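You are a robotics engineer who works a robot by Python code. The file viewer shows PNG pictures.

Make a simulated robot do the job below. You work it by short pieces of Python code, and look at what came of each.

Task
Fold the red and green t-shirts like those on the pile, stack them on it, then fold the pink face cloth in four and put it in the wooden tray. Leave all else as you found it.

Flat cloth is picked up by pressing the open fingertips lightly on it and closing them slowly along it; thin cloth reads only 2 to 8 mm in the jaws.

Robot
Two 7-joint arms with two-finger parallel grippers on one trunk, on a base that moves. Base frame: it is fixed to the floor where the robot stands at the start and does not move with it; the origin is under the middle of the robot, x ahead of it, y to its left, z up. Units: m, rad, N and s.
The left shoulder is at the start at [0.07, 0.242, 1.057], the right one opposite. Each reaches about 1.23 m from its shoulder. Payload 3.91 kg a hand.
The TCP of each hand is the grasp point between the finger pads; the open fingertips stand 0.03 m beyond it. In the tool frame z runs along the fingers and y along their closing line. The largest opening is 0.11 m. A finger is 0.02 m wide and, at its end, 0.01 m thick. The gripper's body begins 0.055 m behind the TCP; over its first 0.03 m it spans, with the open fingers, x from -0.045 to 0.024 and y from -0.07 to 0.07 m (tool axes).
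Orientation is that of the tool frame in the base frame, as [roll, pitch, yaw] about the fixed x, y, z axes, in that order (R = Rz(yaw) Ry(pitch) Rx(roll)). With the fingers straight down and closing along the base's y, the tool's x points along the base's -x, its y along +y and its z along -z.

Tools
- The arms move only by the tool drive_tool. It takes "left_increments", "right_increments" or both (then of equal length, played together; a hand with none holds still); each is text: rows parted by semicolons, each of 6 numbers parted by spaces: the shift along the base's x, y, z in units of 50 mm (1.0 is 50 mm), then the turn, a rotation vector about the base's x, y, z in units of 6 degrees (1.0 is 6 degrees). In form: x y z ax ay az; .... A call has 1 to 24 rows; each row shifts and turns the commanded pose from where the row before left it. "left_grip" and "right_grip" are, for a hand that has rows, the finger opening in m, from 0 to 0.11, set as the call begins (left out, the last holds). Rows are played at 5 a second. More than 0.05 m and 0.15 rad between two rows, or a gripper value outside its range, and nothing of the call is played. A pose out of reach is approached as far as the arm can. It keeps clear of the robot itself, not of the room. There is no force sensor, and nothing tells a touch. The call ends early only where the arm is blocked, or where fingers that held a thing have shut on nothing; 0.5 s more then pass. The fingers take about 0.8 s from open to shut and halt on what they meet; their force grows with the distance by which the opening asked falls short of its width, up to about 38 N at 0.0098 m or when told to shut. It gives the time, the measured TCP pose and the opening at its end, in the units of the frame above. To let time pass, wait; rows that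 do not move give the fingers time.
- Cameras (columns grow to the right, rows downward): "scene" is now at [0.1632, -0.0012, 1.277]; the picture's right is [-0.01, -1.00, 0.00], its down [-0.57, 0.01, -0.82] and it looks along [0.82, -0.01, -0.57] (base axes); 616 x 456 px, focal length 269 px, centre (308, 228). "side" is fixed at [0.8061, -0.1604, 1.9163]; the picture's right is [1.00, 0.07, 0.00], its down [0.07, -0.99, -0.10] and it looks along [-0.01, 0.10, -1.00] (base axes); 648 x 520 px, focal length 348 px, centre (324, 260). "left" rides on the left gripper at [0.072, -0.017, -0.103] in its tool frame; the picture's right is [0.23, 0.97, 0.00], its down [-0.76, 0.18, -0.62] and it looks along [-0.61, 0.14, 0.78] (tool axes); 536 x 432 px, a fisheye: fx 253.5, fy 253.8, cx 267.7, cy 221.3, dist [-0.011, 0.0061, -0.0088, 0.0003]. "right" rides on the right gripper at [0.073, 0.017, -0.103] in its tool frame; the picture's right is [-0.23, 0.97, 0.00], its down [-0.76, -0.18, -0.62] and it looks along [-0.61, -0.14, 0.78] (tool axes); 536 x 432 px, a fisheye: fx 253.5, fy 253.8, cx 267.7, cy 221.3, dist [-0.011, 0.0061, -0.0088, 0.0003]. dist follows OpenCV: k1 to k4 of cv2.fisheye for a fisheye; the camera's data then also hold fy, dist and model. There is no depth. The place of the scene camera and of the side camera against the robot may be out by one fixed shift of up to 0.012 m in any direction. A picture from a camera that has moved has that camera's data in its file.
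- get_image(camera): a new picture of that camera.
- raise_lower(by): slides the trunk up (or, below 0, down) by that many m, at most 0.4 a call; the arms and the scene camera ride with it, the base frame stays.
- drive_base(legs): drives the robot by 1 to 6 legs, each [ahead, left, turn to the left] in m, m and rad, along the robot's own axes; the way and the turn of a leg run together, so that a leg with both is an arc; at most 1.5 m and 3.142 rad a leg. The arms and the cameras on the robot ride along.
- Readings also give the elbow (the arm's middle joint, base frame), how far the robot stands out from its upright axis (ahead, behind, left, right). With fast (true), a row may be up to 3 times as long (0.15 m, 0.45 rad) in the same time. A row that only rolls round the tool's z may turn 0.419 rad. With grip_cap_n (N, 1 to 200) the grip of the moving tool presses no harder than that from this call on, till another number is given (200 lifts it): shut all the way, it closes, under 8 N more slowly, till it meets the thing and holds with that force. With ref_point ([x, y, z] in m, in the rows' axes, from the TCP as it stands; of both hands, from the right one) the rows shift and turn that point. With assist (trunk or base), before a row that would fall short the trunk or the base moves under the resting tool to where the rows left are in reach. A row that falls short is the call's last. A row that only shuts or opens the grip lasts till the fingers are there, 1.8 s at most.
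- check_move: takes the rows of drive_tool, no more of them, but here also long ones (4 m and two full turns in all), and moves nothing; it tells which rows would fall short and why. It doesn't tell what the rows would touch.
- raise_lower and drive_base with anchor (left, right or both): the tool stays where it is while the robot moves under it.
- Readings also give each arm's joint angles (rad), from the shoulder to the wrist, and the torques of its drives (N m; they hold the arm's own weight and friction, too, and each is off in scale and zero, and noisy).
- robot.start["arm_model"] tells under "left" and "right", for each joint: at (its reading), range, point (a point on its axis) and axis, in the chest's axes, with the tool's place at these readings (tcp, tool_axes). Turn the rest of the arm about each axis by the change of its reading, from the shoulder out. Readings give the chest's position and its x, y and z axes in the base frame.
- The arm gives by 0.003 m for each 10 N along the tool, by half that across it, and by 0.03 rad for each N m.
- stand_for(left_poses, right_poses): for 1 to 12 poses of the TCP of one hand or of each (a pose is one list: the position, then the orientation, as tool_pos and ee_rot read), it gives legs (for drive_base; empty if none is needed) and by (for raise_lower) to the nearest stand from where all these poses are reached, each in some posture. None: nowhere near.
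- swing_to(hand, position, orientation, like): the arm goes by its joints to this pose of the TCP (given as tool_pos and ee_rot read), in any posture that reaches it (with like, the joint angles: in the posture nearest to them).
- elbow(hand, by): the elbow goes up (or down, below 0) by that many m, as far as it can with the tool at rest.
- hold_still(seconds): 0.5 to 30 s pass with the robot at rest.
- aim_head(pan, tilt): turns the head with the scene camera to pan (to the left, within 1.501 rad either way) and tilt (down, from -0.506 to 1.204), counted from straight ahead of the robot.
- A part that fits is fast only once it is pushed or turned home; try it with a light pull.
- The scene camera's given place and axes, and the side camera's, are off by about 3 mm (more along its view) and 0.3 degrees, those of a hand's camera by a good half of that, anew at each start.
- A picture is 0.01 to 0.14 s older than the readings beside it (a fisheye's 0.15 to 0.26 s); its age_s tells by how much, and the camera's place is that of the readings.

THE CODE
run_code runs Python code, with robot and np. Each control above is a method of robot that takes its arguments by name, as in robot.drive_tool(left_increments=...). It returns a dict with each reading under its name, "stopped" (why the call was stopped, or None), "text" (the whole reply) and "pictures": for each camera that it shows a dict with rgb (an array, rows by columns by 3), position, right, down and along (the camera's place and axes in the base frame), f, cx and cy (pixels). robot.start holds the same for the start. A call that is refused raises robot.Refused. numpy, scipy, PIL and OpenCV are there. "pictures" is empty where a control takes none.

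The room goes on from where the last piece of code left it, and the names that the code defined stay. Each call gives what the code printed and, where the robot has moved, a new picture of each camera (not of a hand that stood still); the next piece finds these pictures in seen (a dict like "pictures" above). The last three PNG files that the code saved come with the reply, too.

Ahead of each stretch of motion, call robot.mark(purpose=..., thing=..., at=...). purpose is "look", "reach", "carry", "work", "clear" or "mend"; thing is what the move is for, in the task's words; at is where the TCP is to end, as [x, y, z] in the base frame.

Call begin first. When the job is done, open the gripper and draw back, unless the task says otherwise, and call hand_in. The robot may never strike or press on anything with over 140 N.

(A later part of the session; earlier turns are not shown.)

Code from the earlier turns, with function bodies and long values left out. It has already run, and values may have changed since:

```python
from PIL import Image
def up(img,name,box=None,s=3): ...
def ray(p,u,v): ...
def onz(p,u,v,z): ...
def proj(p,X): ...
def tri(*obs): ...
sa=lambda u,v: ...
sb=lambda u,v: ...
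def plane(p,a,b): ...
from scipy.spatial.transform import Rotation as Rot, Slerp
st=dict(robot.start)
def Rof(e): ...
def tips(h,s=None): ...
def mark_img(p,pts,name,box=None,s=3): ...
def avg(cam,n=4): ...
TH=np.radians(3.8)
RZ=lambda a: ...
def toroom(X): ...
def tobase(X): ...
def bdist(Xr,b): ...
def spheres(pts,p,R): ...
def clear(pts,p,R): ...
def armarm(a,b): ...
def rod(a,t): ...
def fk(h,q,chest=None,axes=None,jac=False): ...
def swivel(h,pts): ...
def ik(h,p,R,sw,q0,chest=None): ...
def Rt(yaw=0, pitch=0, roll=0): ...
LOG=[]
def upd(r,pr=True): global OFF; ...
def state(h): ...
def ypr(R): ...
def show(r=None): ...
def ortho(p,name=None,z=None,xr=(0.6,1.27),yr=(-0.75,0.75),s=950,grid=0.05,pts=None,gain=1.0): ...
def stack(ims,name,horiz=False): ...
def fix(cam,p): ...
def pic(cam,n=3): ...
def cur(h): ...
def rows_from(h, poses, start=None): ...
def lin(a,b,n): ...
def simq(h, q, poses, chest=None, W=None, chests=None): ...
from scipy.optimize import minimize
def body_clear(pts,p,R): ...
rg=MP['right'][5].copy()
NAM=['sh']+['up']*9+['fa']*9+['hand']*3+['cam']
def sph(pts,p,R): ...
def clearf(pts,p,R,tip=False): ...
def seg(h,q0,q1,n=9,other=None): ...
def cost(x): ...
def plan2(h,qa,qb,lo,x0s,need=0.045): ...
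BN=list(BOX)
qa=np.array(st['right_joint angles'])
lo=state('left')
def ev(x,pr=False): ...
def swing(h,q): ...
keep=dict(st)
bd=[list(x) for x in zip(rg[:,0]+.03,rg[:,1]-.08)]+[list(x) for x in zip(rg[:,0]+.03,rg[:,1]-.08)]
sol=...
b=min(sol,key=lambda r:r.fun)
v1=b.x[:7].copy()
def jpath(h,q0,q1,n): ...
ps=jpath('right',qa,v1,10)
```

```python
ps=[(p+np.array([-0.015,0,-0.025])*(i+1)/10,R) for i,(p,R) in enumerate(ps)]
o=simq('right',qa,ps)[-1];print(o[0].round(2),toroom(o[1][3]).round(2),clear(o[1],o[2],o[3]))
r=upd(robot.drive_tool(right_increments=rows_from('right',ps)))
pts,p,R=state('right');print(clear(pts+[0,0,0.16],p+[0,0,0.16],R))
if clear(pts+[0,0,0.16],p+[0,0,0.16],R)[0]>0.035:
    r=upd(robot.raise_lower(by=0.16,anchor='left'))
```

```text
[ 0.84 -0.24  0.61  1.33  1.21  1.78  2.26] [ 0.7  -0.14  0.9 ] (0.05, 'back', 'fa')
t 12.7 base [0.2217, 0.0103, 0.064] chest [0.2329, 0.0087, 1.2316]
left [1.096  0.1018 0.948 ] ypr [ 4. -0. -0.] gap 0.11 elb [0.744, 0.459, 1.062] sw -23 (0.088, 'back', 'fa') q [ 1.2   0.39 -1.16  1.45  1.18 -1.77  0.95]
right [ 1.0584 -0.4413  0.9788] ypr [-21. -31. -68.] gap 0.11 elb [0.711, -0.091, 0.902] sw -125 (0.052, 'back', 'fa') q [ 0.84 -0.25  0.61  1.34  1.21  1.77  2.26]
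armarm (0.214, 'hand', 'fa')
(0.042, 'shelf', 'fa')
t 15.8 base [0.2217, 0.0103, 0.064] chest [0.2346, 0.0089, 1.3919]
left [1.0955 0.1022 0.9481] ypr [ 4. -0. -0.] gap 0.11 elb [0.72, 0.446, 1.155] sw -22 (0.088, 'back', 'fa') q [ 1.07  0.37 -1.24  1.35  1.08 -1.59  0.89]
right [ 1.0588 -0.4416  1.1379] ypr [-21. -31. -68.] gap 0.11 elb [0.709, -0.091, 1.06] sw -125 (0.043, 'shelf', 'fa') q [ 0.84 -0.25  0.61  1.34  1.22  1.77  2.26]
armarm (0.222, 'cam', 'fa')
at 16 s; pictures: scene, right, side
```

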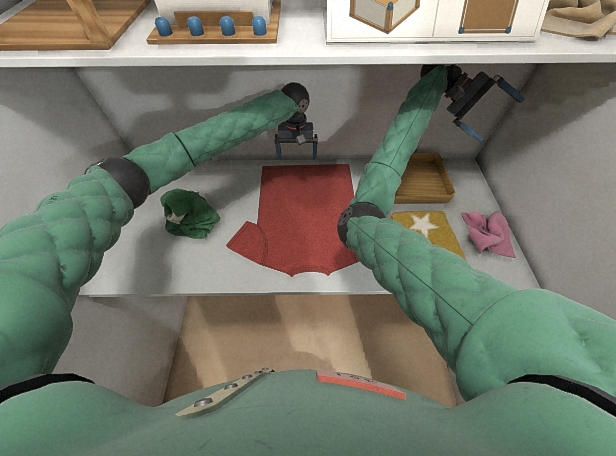

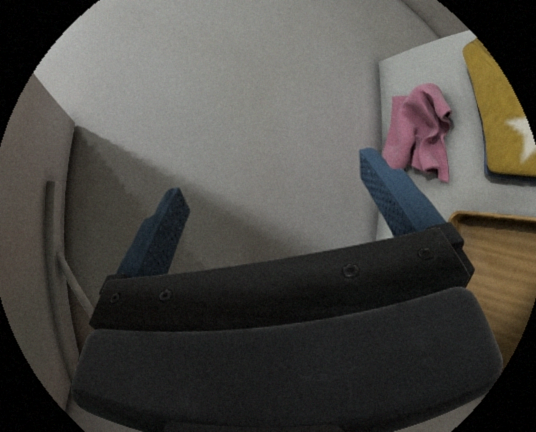

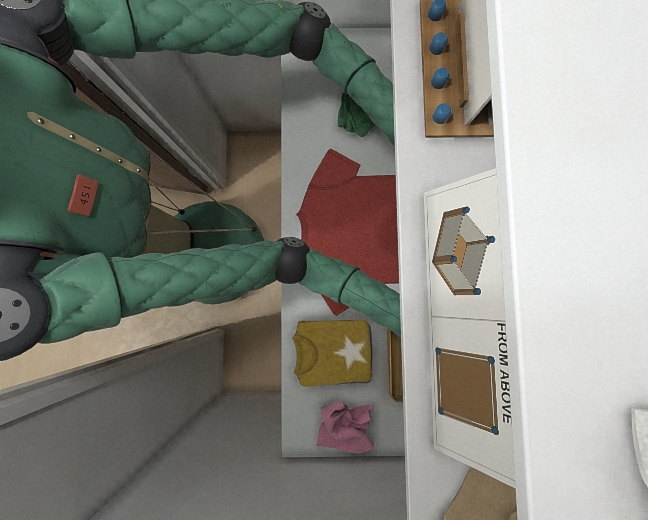

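```python
qa=np.array(st['right_joint angles']);lo=state('left')
qb3,e=ik('right',tobase([0.825,0.20,0.90]),RZ(TH)@Rt(0,22),np.radians(-25),np.array([1.0,0.0,-0.8,1.5,1.3,-1.6,0.9]));print(qb3.round(2),e)
def ev(x,pr=False):
    qs=[qa]+list(x.reshape(-1,7))+[qb3];c=0
    for n,(q0,q1) in enumerate(zip(qs[:-1],qs[1:])):
        cl,dev,sink,ln=seg('right',q0,q1,14 if pr else 9,lo)
        c+=ln+800*(np.maximum(0.06-cl[(n==0):],0)**2).sum()+300*max(dev-0.14,0)**2+300*max(sink-0.02,0)**2+0.03*np.sum((q1-q0)**2)
        if pr:
            print(cl.round(3),dev,sink,ln)
            for t in np.linspace(0,1,6):
                p,R,pts=fk('right',q0+(q1-q0)*t);print('   ',toroom(p).round(2),toroom(pts[5]).round(2),toroom(pts[3]).round(2),clear(pts,p,R))
    return c
bd=[list(x) for x in zip(rg[:,0]+.03,rg[:,1]-.08)];bd[1][0]=0.14;bd[5]=[-0.7,-0.25];bd[6]=[0.6,2.2]
sol=[minimize(ev,np.array(x0),method='SLSQP',bounds=bd,options=dict(maxiter=80,eps=1e-4)) for x0 in ([0.03,0.16,-0.52,1.82,1.11,-0.25,1.55],[0.3,0.3,-0.8,1.7,1.3,-0.25,1.5])]
b=min(sol,key=lambda r:r.fun);print([round(s.fun,2) for s in sol],b.x.round(2));ev(b.x,True)
C2=pic('scene');S2=pic('side')
stack([ortho(C2),ortho(S2)],'a.png')
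```

```text
[ 0.95  0.16 -1.55  1.8   0.57 -1.63  1.59] 8.631786086544782e-12
[np.float64(2.5), np.float64(2.5)] [ 0.03  0.18 -0.49  1.79  1.66 -0.25  1.92]
[0.032 0.035 0.039 0.056 0.054 0.057 0.052 0.049 0.054 0.063 0.065 0.068
 0.067 0.055] 0.16169526396701409 0.0 0.7874477885462529
    [ 1.02 -0.51  1.15] [ 1.13 -0.37  1.21] [ 0.71 -0.14  1.06] (0.032, 'shelf', 'fa')
    [ 1.06 -0.53  1.17] [ 1.09 -0.34  1.17] [ 0.65 -0.18  1.  ] (0.054, 'shelf', 'hand')
    [ 1.12 -0.46  1.17] [ 1.05 -0.29  1.12] [ 0.59 -0.21  0.94] (0.078, 'shelf', 'cam')
    [ 1.14 -0.32  1.13] [ 0.99 -0.23  1.05] [ 0.51 -0.25  0.9 ] (0.077, 'pile', 'fa')
    [ 1.08 -0.13  1.03] [ 0.9  -0.15  0.98] [ 0.43 -0.29  0.87] (0.066, 'pile', 'fa')
    [0.91 0.05 0.92] [ 0.78 -0.09  0.9 ] [ 0.34 -0.33  0.86] (0.055, 'rjamb', 'up')
[0.055 0.073 0.079 0.079 0.079 0.068 0.061 0.057 0.061 0.058 0.052 0.05
 0.051 0.054] 0.10852610084320254 0.003985769007880391 0.43969915490767536
    [0.91 0.05 0.92] [ 0.78 -0.09  0.9 ] [ 0.34 -0.33  0.86] (0.055, 'rjamb', 'up')
    [0.86 0.19 0.98] [0.8  0.01 0.97] [ 0.44 -0.32  0.87] (0.079, 'rjamb', 'sh')
    [0.8  0.27 0.98] [0.8  0.09 1.03] [ 0.52 -0.31  0.91] (0.079, 'rjamb', 'sh')
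    [0.76 0.29 0.94] [0.78 0.15 1.07] [ 0.6  -0.31  0.95] (0.079, 'rjamb', 'sh')
    [0.77 0.26 0.91] [0.76 0.18 1.09] [ 0.67 -0.3   1.01] (0.079, 'rjamb', 'sh')
    [0.81 0.2  0.91] [0.74 0.2  1.09] [ 0.73 -0.3   1.08] (0.079, 'rjamb', 'sh')
at 16 s; pictures: a.png
```

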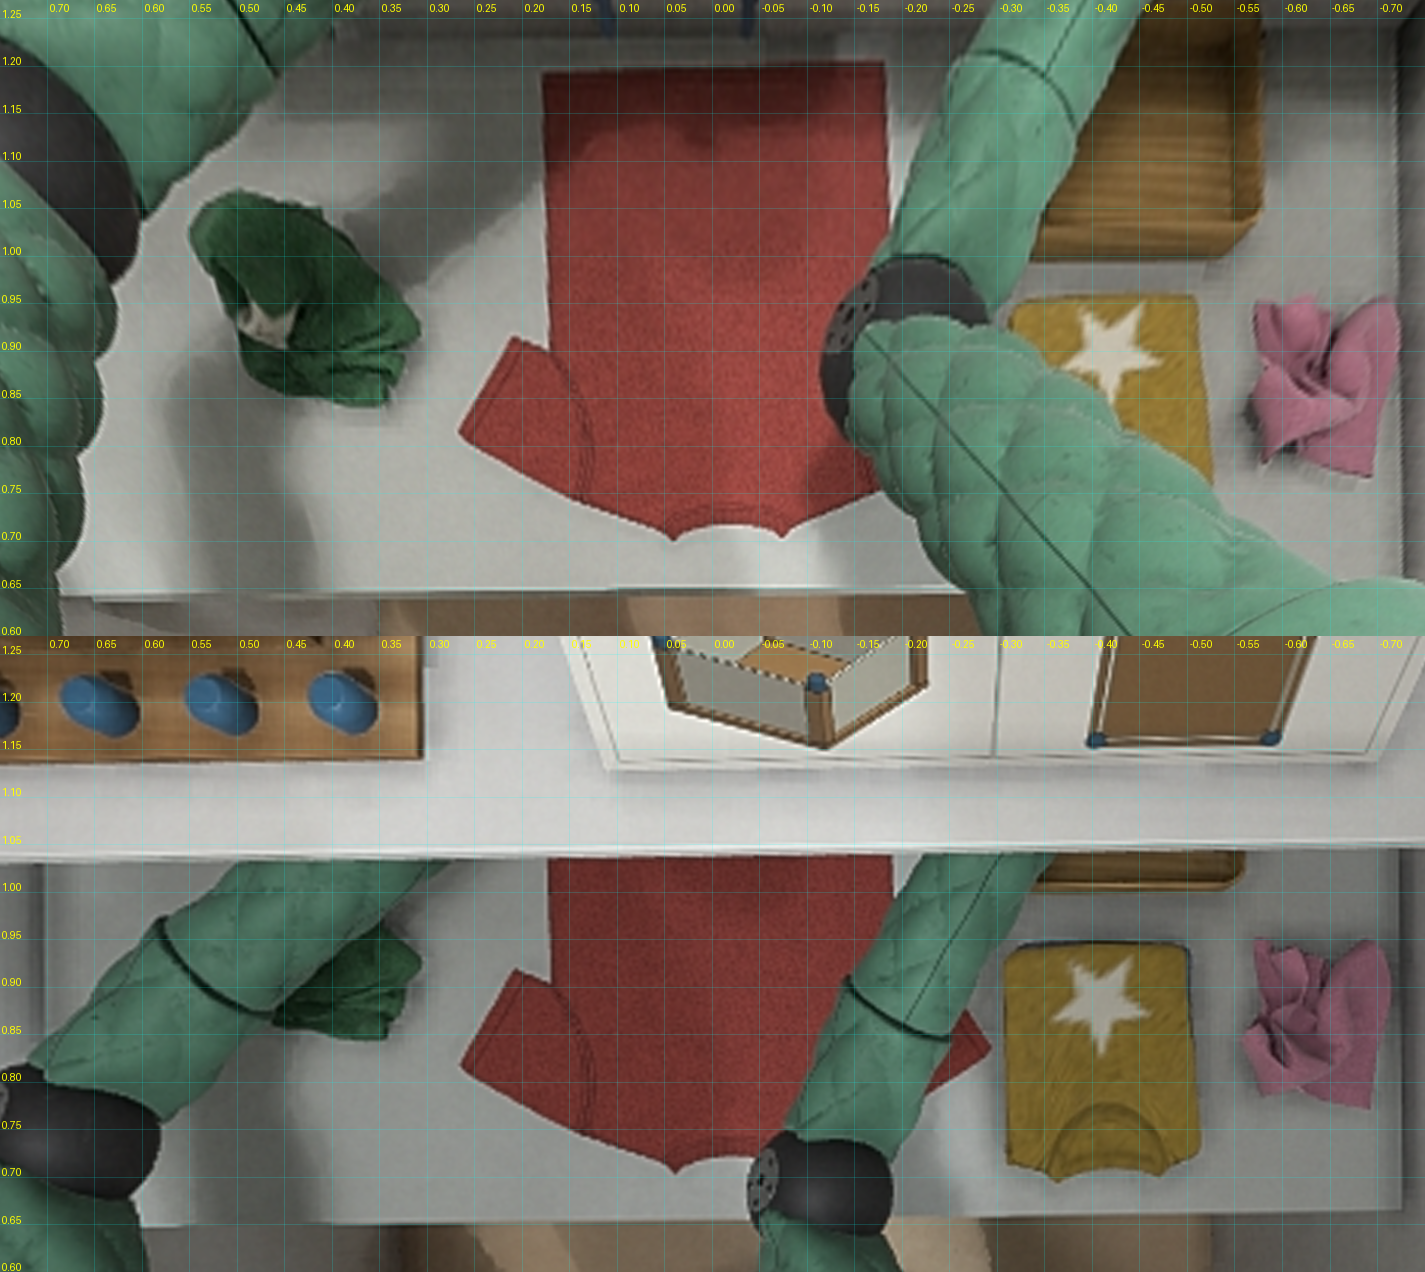

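```python
bdA=[list(x) for x in zip(rg[:,0]+.03,rg[:,1]-.08)];bdA[0]=[0.3,0.7];bdA[1][0]=0.12;bdA[5]=[0.3,1.6];bdA[6]=[1.2,2.4]
sol=[minimize(ev,np.array(x0),method='SLSQP',bounds=bdA+bd,options=dict(maxiter=100,eps=1e-4)) for x0 in ([0.45,0.12,0.0,1.45,1.4,1.0,2.1,0.03,0.18,-0.49,1.79,1.66,-0.25,1.92],[0.55,0.15,-0.2,1.3,1.4,1.2,2.1,0.3,0.3,-0.8,1.7,1.3,-0.25,1.5])]
b=min(sol,key=lambda r:r.fun);print([round(s.fun,2) for s in sol],b.x.round(2));ev(b.x,True)
```

```text
[np.float64(1.5), np.float64(1.5)] [ 0.47  0.12 -0.16  1.29  1.12  1.49  2.24  0.33  0.54 -0.78  1.88  1.02
 -0.25  1.83]
[0.032 0.04  0.047 0.053 0.057 0.063 0.063 0.066 0.072 0.079 0.079 0.079
 0.068 0.058] 0.036583497046546475 0.0 0.17197459747269284
    [ 1.02 -0.51  1.15] [ 1.13 -0.37  1.21] [ 0.71 -0.14  1.06] (0.032, 'shelf', 'fa')
    [ 1.03 -0.52  1.16] [ 1.13 -0.35  1.19] [ 0.69 -0.17  1.03] (0.05, 'shelf', 'cam')
    [ 1.05 -0.51  1.17] [ 1.12 -0.33  1.15] [ 0.66 -0.21  1.  ] (0.064, 'back', 'fa')
    [ 1.06 -0.48  1.16] [ 1.11 -0.31  1.11] [ 0.63 -0.24  0.97] (0.074, 'back', 'fa')
    [ 1.07 -0.45  1.13] [ 1.09 -0.28  1.04] [ 0.6  -0.27  0.95] (0.079, 'rjamb', 'sh')
    [ 1.08 -0.41  1.09] [ 1.06 -0.26  0.97] [ 0.57 -0.31  0.93] (0.058, 'tray', 'fa')
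[0.058 0.06  0.063 0.064 0.06  0.062 0.07  0.075 0.063 0.063 0.072 0.068
 0.064 0.06 ] 0.1375351518036631 0.0 0.555802374035836
    [ 1.08 -0.41  1.09] [ 1.06 -0.26  0.97] [ 0.57 -0.31  0.93] (0.058, 'tray', 'fa')
    [ 1.12 -0.35  1.13] [ 1.03 -0.24  0.99] [ 0.55 -0.35  0.93] (0.065, 'pile', 'fa')
    [ 1.13 -0.26  1.14] [ 1.   -0.22  1.01] [ 0.53 -0.39  0.93] (0.071, 'pile', 'fa')
    [ 1.1  -0.15  1.11] [ 0.95 -0.19  1.01] [ 0.51 -0.43  0.93] (0.078, 'pile', 'fa')
    [ 1.04 -0.06  1.05] [ 0.89 -0.17  1.  ] [ 0.49 -0.47  0.94] (0.07, 'rjamb', 'up')
    [ 0.94 -0.    0.97] [ 0.83 -0.15  0.99] [ 0.47 -0.51  0.95] (0.06, 'rjamb', 'up')
[0.06  0.067 0.063 0.068 0.079 0.076 0.069 0.064 0.061 0.06  0.063 0.062
 0.056 0.054] 0.025898978004113872 0.007674731503650278 0.276276218894789
    [ 0.94 -0.    0.97] [ 0.83 -0.15  0.99] [ 0.47 -0.51  0.95] (0.06, 'rjamb', 'up')
    [0.91 0.1  0.95] [ 0.83 -0.07  1.01] [ 0.53 -0.47  0.96] (0.077, 'rjamb', 'up')
    [0.87 0.16 0.93] [0.82 0.02 1.04] [ 0.59 -0.42  0.97] (0.079, 'rjamb', 'sh')
    [0.83 0.2  0.91] [0.8  0.09 1.06] [ 0.64 -0.38  1.  ] (0.079, 'rjamb', 'sh')
    [0.82 0.21 0.9 ] [0.77 0.15 1.08] [ 0.69 -0.34  1.04] (0.079, 'rjamb', 'sh')
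    [0.81 0.2  0.91] [0.74 0.2  1.09] [ 0.73 -0.3   1.08] (0.079, 'rjamb', 'sh')
at 16 s; pictures: none, as the robot has not moved
```

```python
for q in list(b.x.reshape(-1,7))+[qb3]:
    r=swing('right',q)
    if r.get('stopped') or np.abs(np.array(st['right_joint angles'])-q).max()>0.3: print('off plan');break
```

```text
Traceback (most recent call last):
  File "code28", line 3, in <module>
    r=swing('right',q)
  File "code21", line 9, in swing
    r=robot.swing_to(hand=h,position=[float(x) for x in p],orientation=[float(x) for x in Rot.from_matrix(R).as_euler('xyz')],like=[float(x) for x in q])
Refused: it found no way there; nothing moved
at 16 s; pictures: scene, side
```

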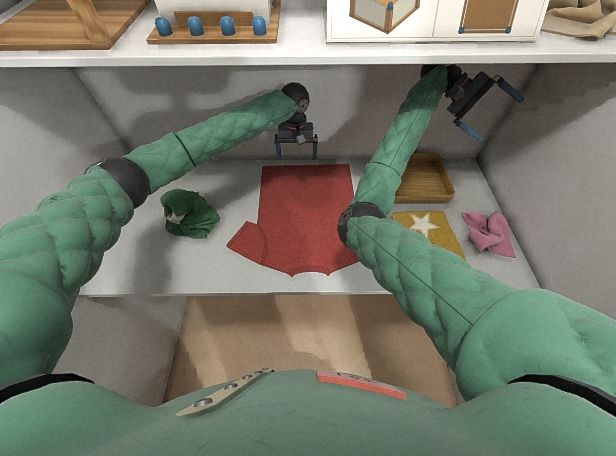

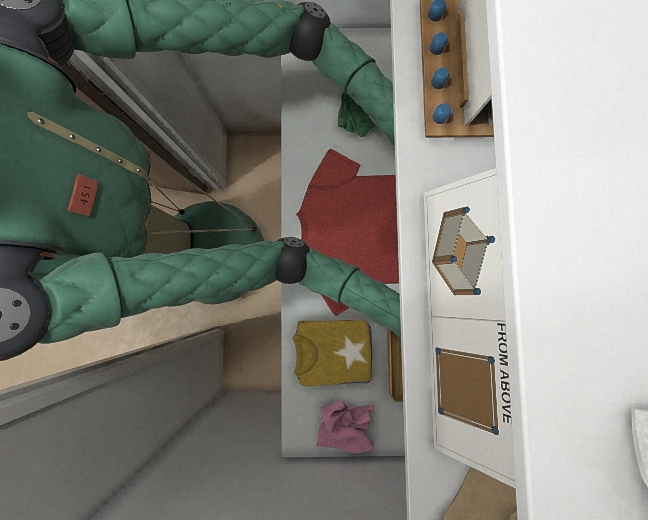

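```python
vA,vB=b.x.reshape(-1,7)
def resample(ps,start,dl=0.04,da=0.13):
    ps=[start]+ps;s=[0]
    for a,c in zip(ps[:-1],ps[1:]):
        s.append(s[-1]+max(np.linalg.norm(np.array(c[0])-a[0])/dl,Rot.from_matrix(c[1]@a[1].T).magnitude()/da,1e-6))
    n=int(np.ceil(s[-1]-1e-6));n=max(n,1);ts=np.linspace(0,s[-1],n+1)[1:];ts[-1]=s[-1]
    Pn=np.array([p for p,R in ps]);sl=Slerp(s,Rot.from_matrix([R for p,R in ps]))
    return [(np.array([np.interp(t,s,Pn[:,k]) for k in range(3)]),sl(t).as_matrix()) for t in ts]
ps=resample(jpath('right',qa,vA,10)+jpath('right',vA,vB,20)+jpath('right',vB,qb3,10),cur('right'),0.045,0.14)
print(len(ps))
for o in simq('right',qa,ps): print('  ',o[0].round(2),toroom(o[2]).round(2),toroom(o[1][3]).round(2),clear(o[1],o[2],o[3]),armarm(o[1:4],lo),round(o[4],3))
print(robot.check_move(right_increments=rows_from('right',ps[:24]))['text'])
```

```text
40
   [ 0.8  -0.22  0.55  1.33  1.17  1.71  2.26] [ 1.04 -0.51  1.15] [ 0.7  -0.15  1.05] (0.051, 'back', 'fa') (0.223, 'fa', 'cam') 0.0
   [ 0.77 -0.2   0.5   1.33  1.12  1.65  2.26] [ 1.04 -0.51  1.15] [ 0.69 -0.16  1.03] (0.052, 'back', 'fa') (0.224, 'fa', 'hand') 0.0
   [ 0.73 -0.19  0.44  1.32  1.08  1.59  2.27] [ 1.05 -0.51  1.15] [ 0.67 -0.17  1.02] (0.054, 'back', 'fa') (0.217, 'fa', 'hand') 0.0
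   [ 0.69 -0.17  0.39  1.32  1.04  1.54  2.28] [ 1.06 -0.5   1.15] [ 0.66 -0.17  1.  ] (0.058, 'back', 'fa') (0.208, 'fa', 'hand') 0.0
   [ 0.65 -0.15  0.33  1.31  1.    1.49  2.3 ] [ 1.07 -0.48  1.15] [ 0.64 -0.18  0.99] (0.065, 'back', 'fa') (0.197, 'fa', 'hand') 0.0
   [ 0.6  -0.13  0.28  1.31  0.95  1.43  2.31] [ 1.08 -0.47  1.13] [ 0.63 -0.19  0.97] (0.074, 'back', 'fa') (0.186, 'fa', 'hand') 0.0
   [ 0.55 -0.11  0.22  1.3   0.91  1.39  2.32] [ 1.08 -0.45  1.12] [ 0.61 -0.2   0.95] (0.077, 'back', 'hand') (0.176, 'fa', 'hand') 0.0
   [ 0.5  -0.09  0.16  1.3   0.87  1.34  2.33] [ 1.09 -0.43  1.1 ] [ 0.58 -0.21  0.94] (0.075, 'tray', 'fa') (0.167, 'fa', 'hand') 0.0
   [ 0.46 -0.07  0.11  1.3   0.83  1.28  2.34] [ 1.09 -0.41  1.08] [ 0.56 -0.22  0.92] (0.055, 'tray', 'fa') (0.165, 'fa', 'hand') 0.0
   [ 0.44 -0.04  0.06  1.34  0.82  1.17  2.32] [ 1.1  -0.39  1.09] [ 0.56 -0.23  0.92] (0.061, 'tray', 'fa') (0.161, 'fa', 'hand') 0.0
   [ 0.42 -0.02  0.02  1.37  0.81  1.06  2.3 ] [ 1.12 -0.37  1.11] [ 0.55 -0.24  0.91] (0.063, 'pile', 'fa') (0.156, 'fa', 'hand') 0.0
   [ 0.41  0.01 -0.03  1.41  0.8   0.95  2.28] [ 1.12 -0.35  1.12] [ 0.54 -0.25  0.91] (0.06, 'pile', 'fa') (0.152, 'fa', 'hand') 0.0
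   [ 0.39  0.04 -0.07  1.45  0.79  0.85  2.27] [ 1.13 -0.32  1.12] [ 0.53 -0.27  0.91] (0.057, 'pile', 'fa') (0.149, 'fa', 'hand') 0.0
   [ 0.37  0.07 -0.12  1.48  0.78  0.75  2.26] [ 1.13 -0.29  1.13] [ 0.52 -0.28  0.9 ] (0.054, 'pile', 'fa') (0.146, 'hand', 'hand') 0.0
   [ 0.36  0.1  -0.17  1.52  0.76  0.65  2.25] [ 1.14 -0.27  1.13] [ 0.52 -0.3   0.9 ] (0.052, 'pile', 'fa') (0.125, 'hand', 'hand') 0.0
   [ 0.34  0.14 -0.22  1.55  0.75  0.55  2.24] [ 1.13 -0.24  1.13] [ 0.51 -0.31  0.9 ] (0.052, 'pile', 'fa') (0.104, 'hand', 'hand') 0.0
   [ 0.33  0.17 -0.27  1.59  0.74  0.46  2.23] [ 1.13 -0.2   1.12] [ 0.5  -0.33  0.9 ] (0.055, 'pile', 'fa') (0.084, 'hand', 'hand') 0.0
   [ 0.32  0.21 -0.32  1.62  0.72  0.37  2.23] [ 1.12 -0.17  1.11] [ 0.49 -0.35  0.9 ] (0.058, 'pile', 'fa') (0.068, 'hand', 'hand') 0.0
   [ 0.32  0.26 -0.38  1.66  0.71  0.29  2.23] [ 1.11 -0.15  1.1 ] [ 0.49 -0.37  0.9 ] (0.062, 'pile', 'fa') (0.058, 'hand', 'hand') 0.0
   [ 0.31  0.31 -0.44  1.69  0.7   0.21  2.23] [ 1.09 -0.12  1.08] [ 0.48 -0.4   0.91] (0.064, 'pile', 'fa') (0.057, 'hand', 'hand') 0.0
   [ 0.32  0.36 -0.51  1.72  0.69  0.13  2.24] [ 1.07 -0.09  1.06] [ 0.48 -0.42  0.92] (0.068, 'pile', 'fa') (0.065, 'hand', 'hand') 0.0
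   [ 0.32  0.41 -0.59  1.76  0.69  0.06  2.24] [ 1.05 -0.07  1.04] [ 0.48 -0.45  0.93] (0.072, 'rjamb', 'up') (0.08, 'hand', 'cam') 0.0
   [ 0.34  0.47 -0.67  1.79  0.68 -0.01  2.25] [ 1.03 -0.05  1.02] [ 0.49 -0.47  0.94] (0.068, 'rjamb', 'up') (0.09, 'hand', 'cam') 0.0
   [ 0.37  0.52 -0.76  1.82  0.69 -0.07  2.25] [ 1.   -0.03  1.  ] [ 0.49 -0.5   0.95] (0.065, 'rjamb', 'up') (0.093, 'hand', 'cam') 0.0
   [ 0.4   0.58 -0.85  1.86  0.7  -0.13  2.24] [ 0.97 -0.01  0.98] [ 0.5  -0.52  0.97] (0.063, 'rjamb', 'up') (0.092, 'hand', 'cam') 0.0
   [ 0.46  0.61 -0.96  1.88  0.72 -0.19  2.23] [0.94 0.01 0.96] [ 0.52 -0.54  0.99] (0.065, 'rjamb', 'up') (0.087, 'hand', 'cam') 0.0
   [ 0.56  0.6  -1.08  1.87  0.74 -0.26  2.19] [0.93 0.05 0.95] [ 0.55 -0.53  1.01] (0.072, 'rjamb', 'up') (0.066, 'hand', 'cam') 0.0
   [ 0.64  0.58 -1.18  1.86  0.77 -0.34  2.15] [0.92 0.08 0.94] [ 0.59 -0.52  1.02] (0.076, 'rjamb', 'up') (0.06, 'hand', 'cam') 0.0
   [ 0.71  0.55 -1.26  1.86  0.79 -0.42  2.11] [0.9  0.11 0.93] [ 0.61 -0.5   1.04] (0.079, 'rjamb', 'sh') (0.068, 'hand', 'cam') 0.0
   [ 0.78  0.51 -1.33  1.85  0.81 -0.5   2.06] [0.89 0.14 0.93] [ 0.64 -0.48  1.05] (0.079, 'rjamb', 'sh') (0.085, 'hand', 'cam') 0.0
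   [ 0.83  0.47 -1.4   1.84  0.82 -0.6   2.02] [0.88 0.16 0.92] [ 0.66 -0.46  1.06] (0.079, 'rjamb', 'sh') (0.094, 'hand', 'fa') 0.0
   [ 0.88  0.44 -1.45  1.84  0.83 -0.69  1.98] [0.87 0.18 0.91] [ 0.69 -0.44  1.08] (0.079, 'rjamb', 'sh') (0.089, 'hand', 'fa') 0.0
   [ 0.93  0.4  -1.5   1.83  0.83 -0.79  1.95] [0.85 0.19 0.9 ] [ 0.7  -0.43  1.09] (0.079, 'rjamb', 'sh') (0.089, 'hand', 'fa') 0.0
   [ 0.97  0.36 -1.55  1.82  0.83 -0.88  1.92] [0.84 0.2  0.9 ] [ 0.72 -0.4   1.1 ] (0.079, 'rjamb', 'sh') (0.088, 'hand', 'fa') 0.0
   [ 1.02  0.32 -1.6   1.82  0.82 -0.98  1.9 ] [0.84 0.21 0.89] [ 0.74 -0.39  1.12] (0.079, 'rjamb', 'sh') (0.082, 'fa', 'fa') 0.0
   [ 1.06  0.28 -1.64  1.81  0.82 -1.07  1.87] [0.83 0.21 0.89] [ 0.75 -0.37  1.13] (0.079, 'rjamb', 'sh') (0.071, 'fa', 'fa') 0.0
   [ 1.1   0.24 -1.68  1.81  0.81 -1.17  1.85] [0.83 0.21 0.89] [ 0.77 -0.34  1.15] (0.079, 'rjamb', 'sh') (0.064, 'fa', 'fa') 0.0
   [ 1.14  0.21 -1.73  1.8   0.8  -1.27  1.83] [0.82 0.21 0.89] [ 0.78 -0.33  1.16] (0.079, 'rjamb', 'sh') (0.058, 'fa', 'fa') 0.0
   [ 1.18  0.17 -1.77  1.8   0.79 -1.36  1.82] [0.82 0.21 0.89] [ 0.79 -0.31  1.18] (0.079, 'rjamb', 'sh') (0.052, 'fa', 'fa') 0.0
   [ 1.21  0.13 -1.81  1.79  0.78 -1.46  1.8 ] [0.82 0.2  0.9 ] [ 0.8  -0.29  1.19] (0.079, 'rjamb', 'sh') (0.05, 'fa', 'fa') 0.0
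every row is in reach
at 16 s; pictures: scene, side
```

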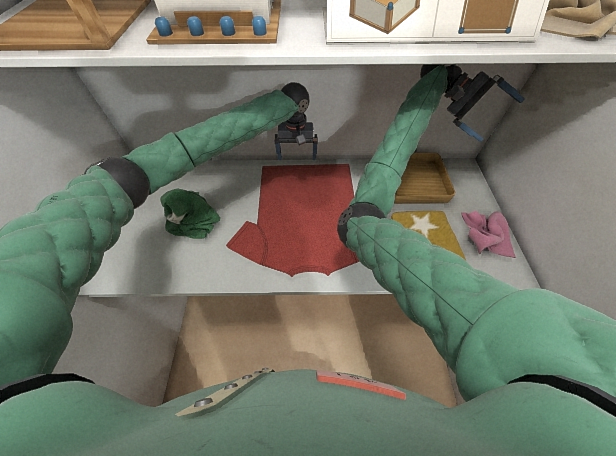

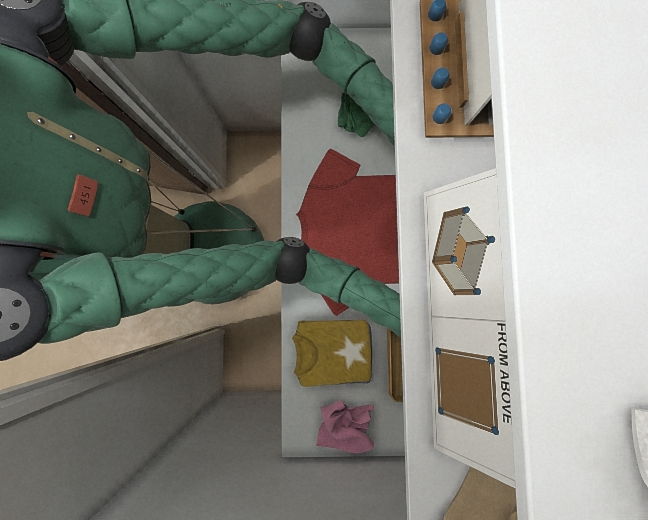

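```python
def stretch(ps,start,n):
    if len(ps)==n: return ps
    ps=[start]+list(ps);s=np.linspace(0,1,len(ps));Pn=np.array([p for p,R in ps]);sl=Slerp(s,Rot.from_matrix([R for p,R in ps]))
    return [(np.array([np.interp(t,s,Pn[:,k]) for k in range(3)]),sl(t).as_matrix()) for t in np.linspace(0,1,n+1)[1:]]
def sim(Lp=None,Rp=None,v=True,skip=()):
    n=max(len(Lp or []),len(Rp or []));res={};worst=9
    for h,ps in(('left',Lp),('right',Rp)):
        if ps:
            ps=list(ps)+[ps[-1]]*(n-len(ps));o=simq(h,st[h+'_joint angles'],ps);res[h]=[k[1:4] for k in o]
            m=(9,)
            for i,k in enumerate(o):
                D=clearf(*k[1:4]);
                for s_ in skip: D[BN.index(s_),-4:]=9
                a,c=np.unravel_index(D.argmin(),D.shape)
                if D[a,c]<m[0]:m=(round(D[a,c],3),BN[a],NAM[c],i)
            er=max(k[4] for k in o);worst=min(worst,m[0],9 if er<0.01 else -1)
            if v: print(h,'n',n,'clear',m,'err %.3f'%er,'q',o[-1][0].round(2),'elb',toroom(o[-1][1][3]).round(2),'sw %.0f'%np.degrees(swivel(h,o[-1][1])))
        else: res[h]=[state(h)]*n
    aa=min((armarm(a,c)+(i,) for i,(a,c) in enumerate(zip(res['left'],res['right']))),key=lambda x:x[0])
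    if v: print('armarm',aa)
    return worst,aa[0]
def go(Lp=None,Rp=None,lg=None,rg_=None,need=0.02,needaa=0.0,pr=True,chunk=24,**kw):
    w,aa=sim(Lp,Rp,v=False)
    if w<need or aa<needaa: sim(Lp,Rp);raise Exception('not clear, nothing moved')
    n=max(len(Lp or []),len(Rp or []))
    Lp=Lp and list(Lp)+[Lp[-1]]*(n-len(Lp));Rp=Rp and list(Rp)+[Rp[-1]]*(n-len(Rp))
    k=int(np.ceil(n/chunk));ed=np.linspace(0,n,k+1).round().astype(int)
    for a,c in zip(ed[:-1],ed[1:]):
        A=dict(kw)
        if Lp: A['left_increments']=rows_from('left',Lp[a:c])
        if Rp: A['right_increments']=rows_from('right',Rp[a:c])
        if Lp and lg is not None and a==0: A['left_grip']=lg
        if Rp and rg_ is not None and a==0: A['right_grip']=rg_
        r=upd(robot.drive_tool(**A),False)
        extra={k_:v for k_,v in r.items() if k_ not in LOG[0] and k_ not in('text','pictures')}
        bad=[h for h,ps in(('left',Lp),('right',Rp)) if ps and np.linalg.norm(cur(h)[0]-ps[c-1][0])>0.015]
        if extra or r.get('stopped') or bad:
            print('NOTE',extra,r.get('stopped'),bad)
            for k_ in extra: st.pop(k_,None)
            if r.get('stopped') or bad: show();raise Exception('ended short')
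    if pr: show()
    return r
def show(r=None):
    if r is not None and r.get('stopped'): print('STOPPED',r['stopped'])
    print('t',st['time_s'],'base',st['robot x, y, heading'],'chest',st['chest position'][2])
    for h in('left','right'):
        pts,p,R=state(h)
        print(h,toroom(p).round(4),'ypr',ypr(RZ(-TH)@R).round(0),'gap',st[h+'_finger_gap'],'elb',toroom(st[h+'_elbow']).round(2),'sw %.0f'%np.degrees(swivel(h,pts)),clear(pts,p,R),'q',np.round(st[h+'_joint angles'],2),'tq',st[h+'_joint torques'][:4])
    print('armarm',armarm(state('left'),state('right')))
def mark(purpose,thing,at): robot.mark(purpose=purpose,thing=thing,at=[float(x) for x in tobase(at)])
Lp=lin(cur('left'),([1.155,0.155,0.87],Rt(0,12)),14)
sim(Lp,ps)
mark('reach','red t-shirt',ps[-1][0])
r=go(Lp,ps[:20],lg=0.03,rg_=0.03)
```

```text
left n 40 clear (np.float64(0.055), 'back', 'hand', 39) err 0.000 q [ 1.01  0.49 -1.25  1.27  0.95 -1.31  0.75] elb [0.72 0.46 1.14] sw -18
right n 40 clear (np.float64(0.051), 'back', 'fa', 0) err 0.000 q [ 1.21  0.13 -1.81  1.79  0.78 -1.46  1.8 ] elb [ 0.8  -0.29  1.19] sw -4
armarm (0.082, 'fa', 'hand', 34)
NOTE {"left joints allow a turn about the tool's z of": [3.84, -2.967], "right joints allow a turn about the tool's z of": [1.222, -4.363]} None []
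t 20.9 base [0.2217, 0.0103, 0.064] chest 1.3913
left [1.1534 0.1539 0.8721] ypr [-0. 12.  0.] gap 0.0297 elb [0.71 0.46 1.14] sw -18 (0.056, 'back', 'hand') q [ 1.    0.49 -1.24  1.27  0.93 -1.3   0.75] tq [38.31, 7.33, 15.34, 8.96]
right [ 1.0918 -0.1177  1.0802] ypr [-34. -48. 131.] gap 0.0304 elb [ 0.48 -0.4   0.91] sw -63 (0.064, 'pile', 'fa') q [ 0.32  0.3  -0.44  1.68  0.68  0.22  2.25] tq [34.06, 2.56, 5.25, 14.8]
armarm (0.188, 'hand', 'hand')
at 21 s; pictures: scene, right, left, side
```

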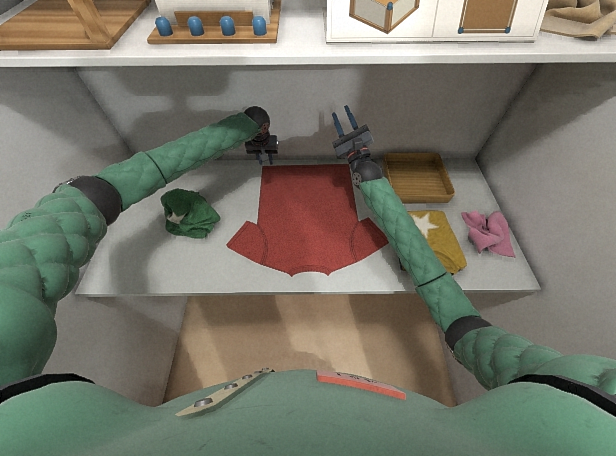

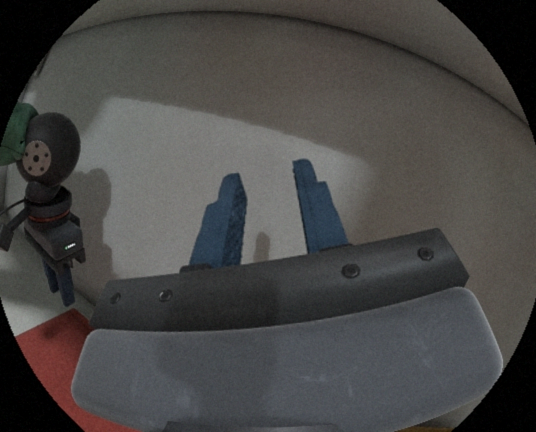

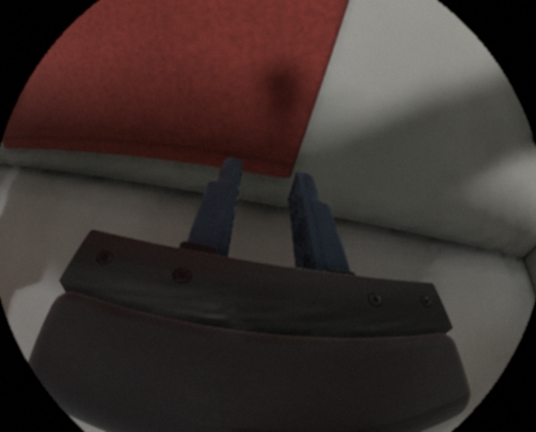

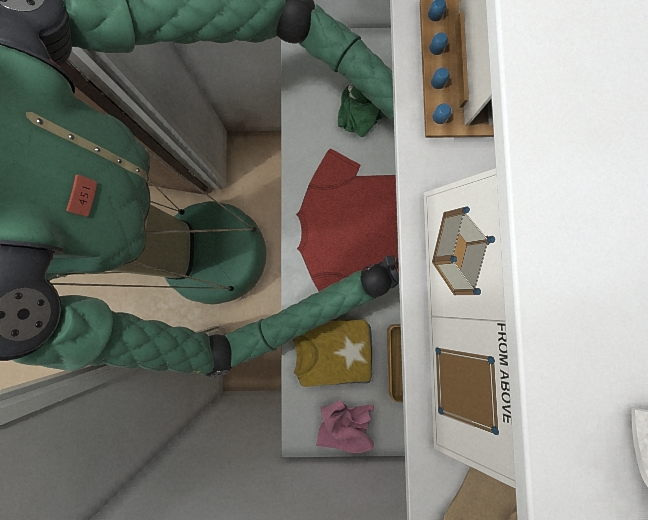

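```python
tg=([0.835,0.215,0.88],Rt(0,20))
A=resample(lin(cur('right'),tg,30),cur('right'),0.045,0.14)
sim(None,A)
qn=np.array(st['right_joint angles'])
for q5 in (0.0,0.3,0.6):
  for sw in (-50,):
    qe,e=ik('right',tobase(tg[0]),RZ(TH)@tg[1],np.radians(sw),qb3)
    qm=np.array([0.35,0.3,-0.7,1.8,q5,-0.4,2.0])
    B=resample(jpath('right',qn,qm,10)+jpath('right',qm,qe,15),cur('right'),0.045,0.14);print(qe.round(2));sim(None,B)
B=resample(jpath('right',qn,qe,25),cur('right'),0.045,0.14);sim(None,B)
```

```text
right n 19 clear (np.float64(0.068), 'rjamb', 'up', 4) err 0.000 q [ 1.03  0.13 -1.64  1.72  0.67 -1.54  1.63] elb [ 0.75 -0.28  1.11] sw -18
armarm (0.063, 'fa', 'fa', 18)
[ 0.63  0.07 -1.22  1.72  0.3  -1.74  1.26]
right n 20 clear (np.float64(0.066), 'pile', 'fa', 0) err 0.000 q [ 0.64  0.07 -1.22  1.72  0.31 -1.74  1.26] elb [ 0.62 -0.25  0.97] sw -49
armarm (0.048, 'fa', 'hand', 13)
[ 0.63  0.07 -1.22  1.72  0.3  -1.74  1.26]
right n 19 clear (np.float64(0.066), 'pile', 'fa', 0) err 0.000 q [ 0.77  0.11 -1.36  1.72  0.45 -1.69  1.4 ] elb [ 0.67 -0.27  1.01] sw -38
armarm (0.051, 'fa', 'hand', 12)
[ 0.63  0.07 -1.22  1.72  0.3  -1.74  1.26]
right n 19 clear (np.float64(0.066), 'pile', 'fa', 0) err 0.000 q [ 0.9   0.13 -1.5   1.72  0.58 -1.62  1.52] elb [ 0.72 -0.28  1.06] sw -28
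armarm (0.055, 'fa', 'hand', 11)
right n 19 clear (np.float64(0.066), 'pile', 'fa', 0) err 0.000 q [ 0.9   0.13 -1.5   1.72  0.57 -1.62  1.52] elb [ 0.71 -0.28  1.06] sw -28
armarm (0.027, 'fa', 'hand', 10)
at 21 s; pictures: none, as the robot has not moved
```

```python
qm=np.array([0.35,0.3,-0.7,1.8,0.15,-0.4,2.0])
B=resample(jpath('right',qn,qm,10)+jpath('right',qm,qe,15),cur('right'),0.045,0.14)
r=go(None,B)
def tipc(h):
    p,R=cur(h);return p+R@[0,0,0.03]
def handview(h,c,name=None,z=None,r=0.12,s=2500,p=None,gain=1.3,pts=None):
    p=p or pic(h)
    return ortho(p,name,z=z,xr=(c[0]-r,c[0]+r),yr=(c[1]-r,c[1]+r),s=s,grid=0.02,gain=gain,pts=pts)
L2=pic('left');R2=pic('right')
stack([handview('left',(1.15,0.15),p=L2),handview('right',(0.85,0.2),p=R2)],'a.png',True)
print(tipc('left'),tipc('right'))
```

```text
NOTE {"right joints allow a turn about the tool's z of": [1.745, -5.236]} None []
t 25.4 base [0.2217, 0.0103, 0.064] chest 1.3923
left [1.1538 0.1546 0.8715] ypr [-0. 12. -0.] gap 0.0297 elb [0.71 0.46 1.14] sw -18 (0.056, 'back', 'hand') q [ 1.    0.48 -1.24  1.27  0.93 -1.3   0.75] tq [38.82, 6.04, 14.87, 8.73]
right [0.833  0.2164 0.8792] ypr [ 0. 19. -0.] gap 0.0304 elb [ 0.66 -0.27  0.99] sw -42 (0.081, 'rjamb', 'sh') q [ 0.73  0.1  -1.32  1.71  0.4  -1.7   1.35] tq [37.71, -12.43, 11.27, 11.23]
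armarm (0.064, 'fa', 'fa')
[1.16000522 0.15451573 0.84215287] [0.84289118 0.21631596 0.85088766]
at 25 s; pictures: scene, right, side, a.png
```

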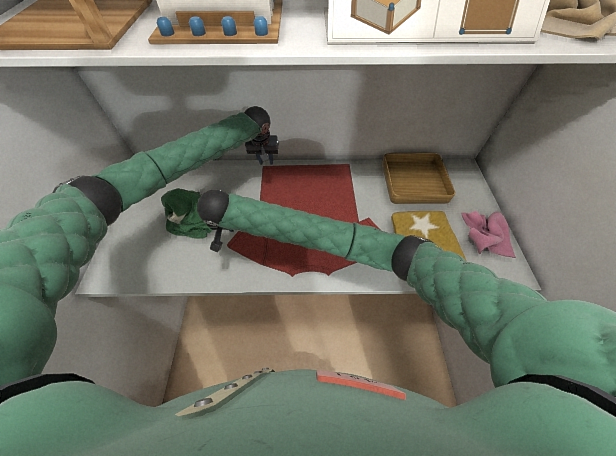

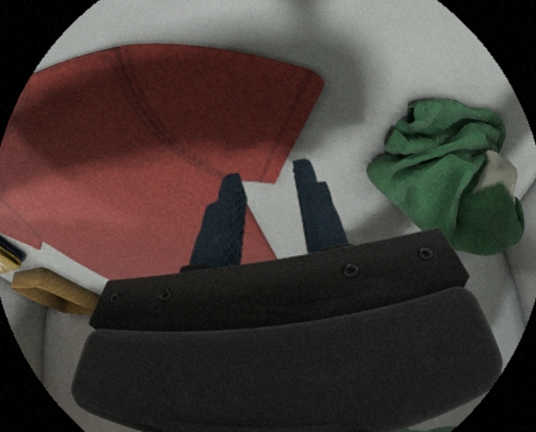

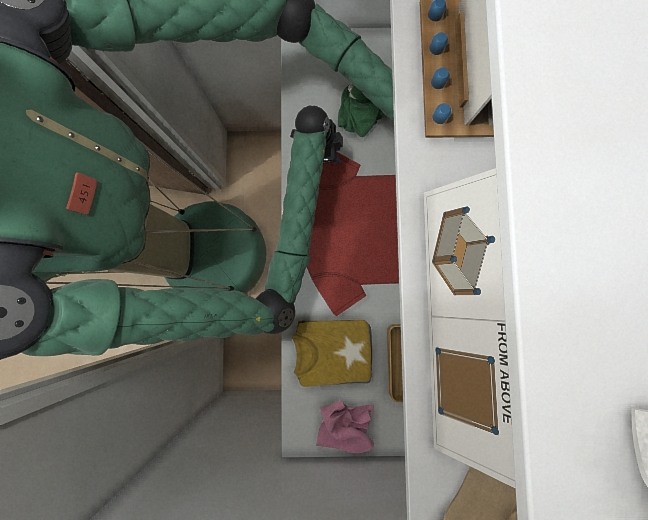

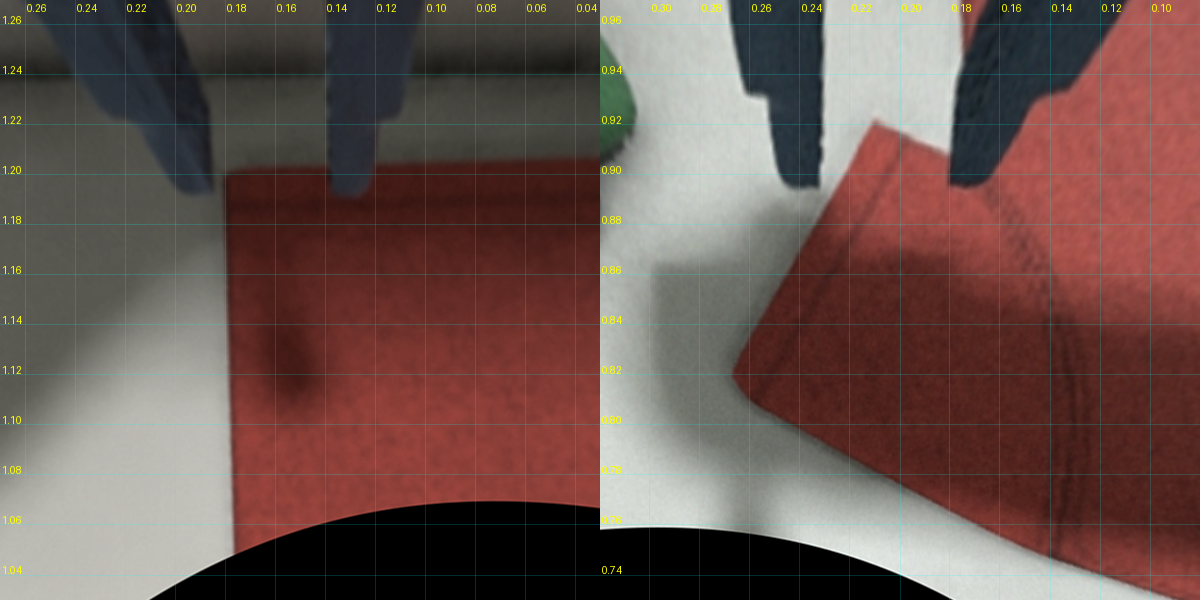

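```python
def T(tip,R): return (np.array(tip,float)-R@[0,0,0.03],R)     # pose from the fingertip's place
RL=Rt(0,10);RR=Rt(0,15)
def tq(h): return np.array(st[h+'_joint torques'])
def force(h,t0):
    J=fk(h,st[h+'_joint angles'],jac=True)[3][:3,:4]
    return toroom(np.linalg.lstsq(J.T,-(tq(h)-t0)[:4],rcond=None)[0]).round(1)
Lp=lin(cur('left'),T([1.172,0.156,0.80],RL),3)+[T([1.172,0.156,0.792],RL)]
Rp=lin(cur('right'),T([0.85,0.226,0.80],RR),3)+[T([0.85,0.226,0.792],RR)]
r=go(Lp,Rp,pr=False,need=0.01)
t0={h:tq(h) for h in('left','right')}
print(tipc('left').round(4),tipc('right').round(4),t0)
for z in (0.787,0.783):
    r=go([T([1.172,0.156,z],RL)],[T([0.85,0.226,z],RR)],pr=False,need=0.01)
    print(z,[(tipc(h).round(4),force(h,t0[h]),tq(h)[:4]) for h in t0])
```

```text
NOTE {"left joints allow a turn about the tool's z of": [3.665, -2.443], "right joints allow a turn about the tool's z of": [1.745, -5.061]} None []
[1.1721 0.1563 0.792 ] [0.8495 0.2263 0.7913] {'left': array([39.09,  6.49, 14.22,  9.29, -0.38,  0.15, -0.54]), 'right': array([ 37.54, -14.5 ,   9.65,  12.27,  -0.55,   0.31,   0.47])}
NOTE {"left joints allow a turn about the tool's z of": [3.665, -2.443], "right joints allow a turn about the tool's z of": [1.745, -5.061]} None []
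0.787 [(array([1.1723, 0.1562, 0.787 ]), array([-0.8, -0.1,  0.1]), array([39.75,  6.69, 13.79,  9.08])), (array([0.8505, 0.2263, 0.7877]), array([-0.3,  0.8,  0.9]), array([ 37.23, -13.48,   9.5 ,  11.66]))]
NOTE {"left joints allow a turn about the tool's z of": [3.665, -2.443], "right joints allow a turn about the tool's z of": [1.745, -5.061]} None []
0.783 [(array([1.1716, 0.1558, 0.7841]), array([-4. ,  1.8,  4.6]), array([37.77,  5.15, 12.54,  8.48])), (array([0.8498, 0.226 , 0.785 ]), array([-0.7, -1.7,  6.6]), array([ 34.1 , -13.29,   7.91,   9.89]))]
at 28 s; pictures: scene, right, left, side
```

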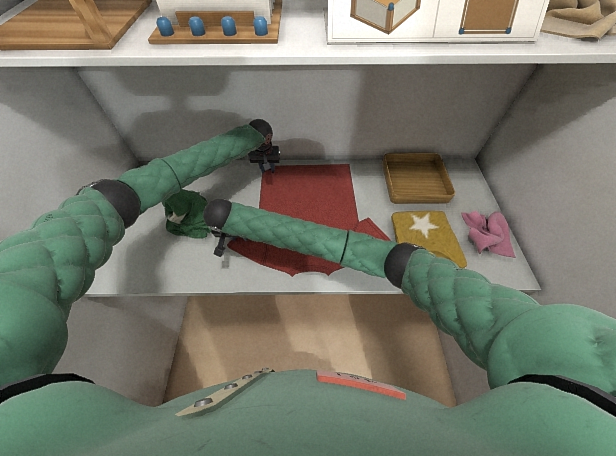

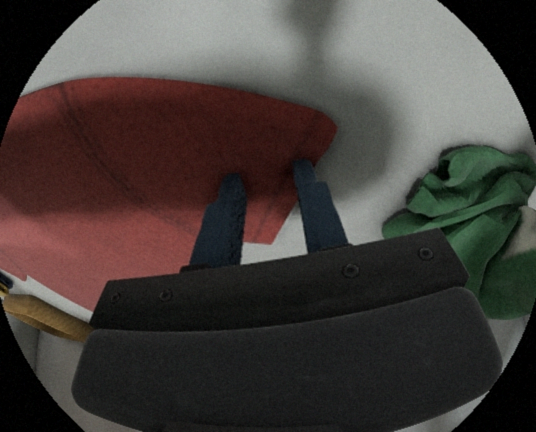

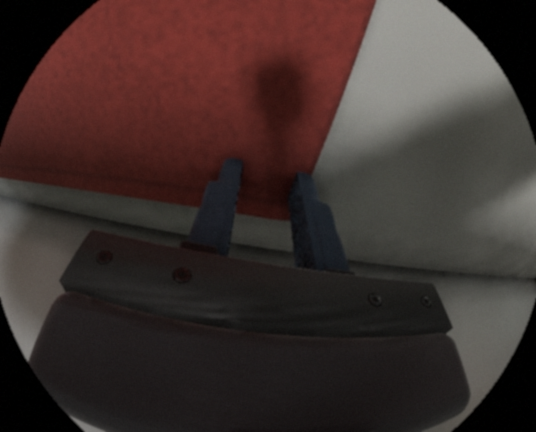

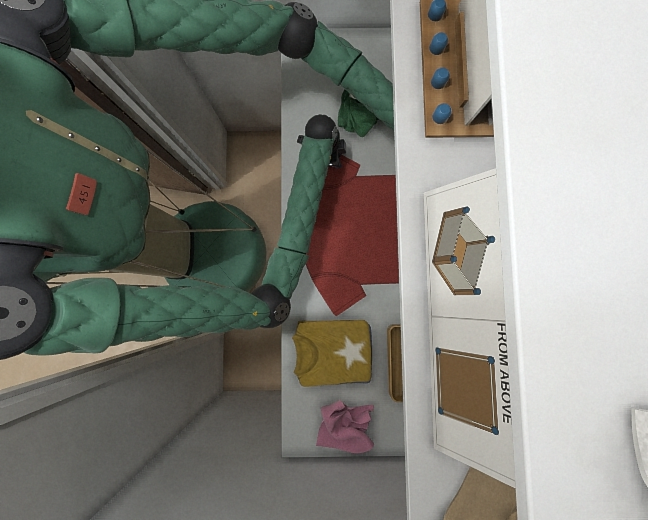

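```python
IGN=["left joints allow a turn about the tool's z of","right joints allow a turn about the tool's z of"]
for k in IGN: LOG[0][k]=None
Z='0 0 0 0 0 0'
def grip(lg=None,rg_=None,cap=None,n=1):
    A={}
    if lg is not None: A['left_increments']='; '.join([Z]*n);A['left_grip']=lg
    if rg_ is not None: A['right_increments']='; '.join([Z]*n);A['right_grip']=rg_
    if cap: A['grip_cap_n']=cap
    r=upd(robot.drive_tool(**A),False);print('t',st['time_s'],'gaps',st['left_finger_gap'],st['right_finger_gap'],r.get('stopped'));return r
mark('work','red t-shirt',[0.84,-0.04,0.83])
r=grip(0.0,0.0,cap=7)
show()
def zoom(cam,box=(150,60,400,280),s=3,gain=1.5,n=2):
    p=pic(cam,n);im=Image.fromarray(np.clip(p['rgb'].astype(float)*gain,0,255).astype(np.uint8)).crop(box)
    return im.resize((int(im.width*s),int(im.height*s)),Image.LANCZOS)
stack([zoom('left'),zoom('right')],'a.png',True)
```

```text
t 30.1 gaps 0.0044 0.0029 None
t 30.1 base [0.2217, 0.0103, 0.064] chest 1.3917
left [1.1664 0.1556 0.8137] ypr [-0. 10. -0.] gap 0.0044 elb [0.72 0.42 1.12] sw -18 (0.04, 'back', 'hand') q [ 0.98  0.42 -1.26  1.11  0.95 -1.24  0.68] tq [37.79, 5.3, 12.21, 8.21]
right [0.8419 0.2261 0.8138] ypr [ 0. 15.  0.] gap 0.0029 elb [ 0.64 -0.26  0.98] sw -43 (0.079, 'table', 'hand') q [ 0.69  0.08 -1.32  1.58  0.42 -1.6   1.31] tq [33.64, -12.18, 7.9, 9.54]
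armarm (0.051, 'fa', 'fa')
at 30 s; pictures: scene, right, left, side, a.png
```

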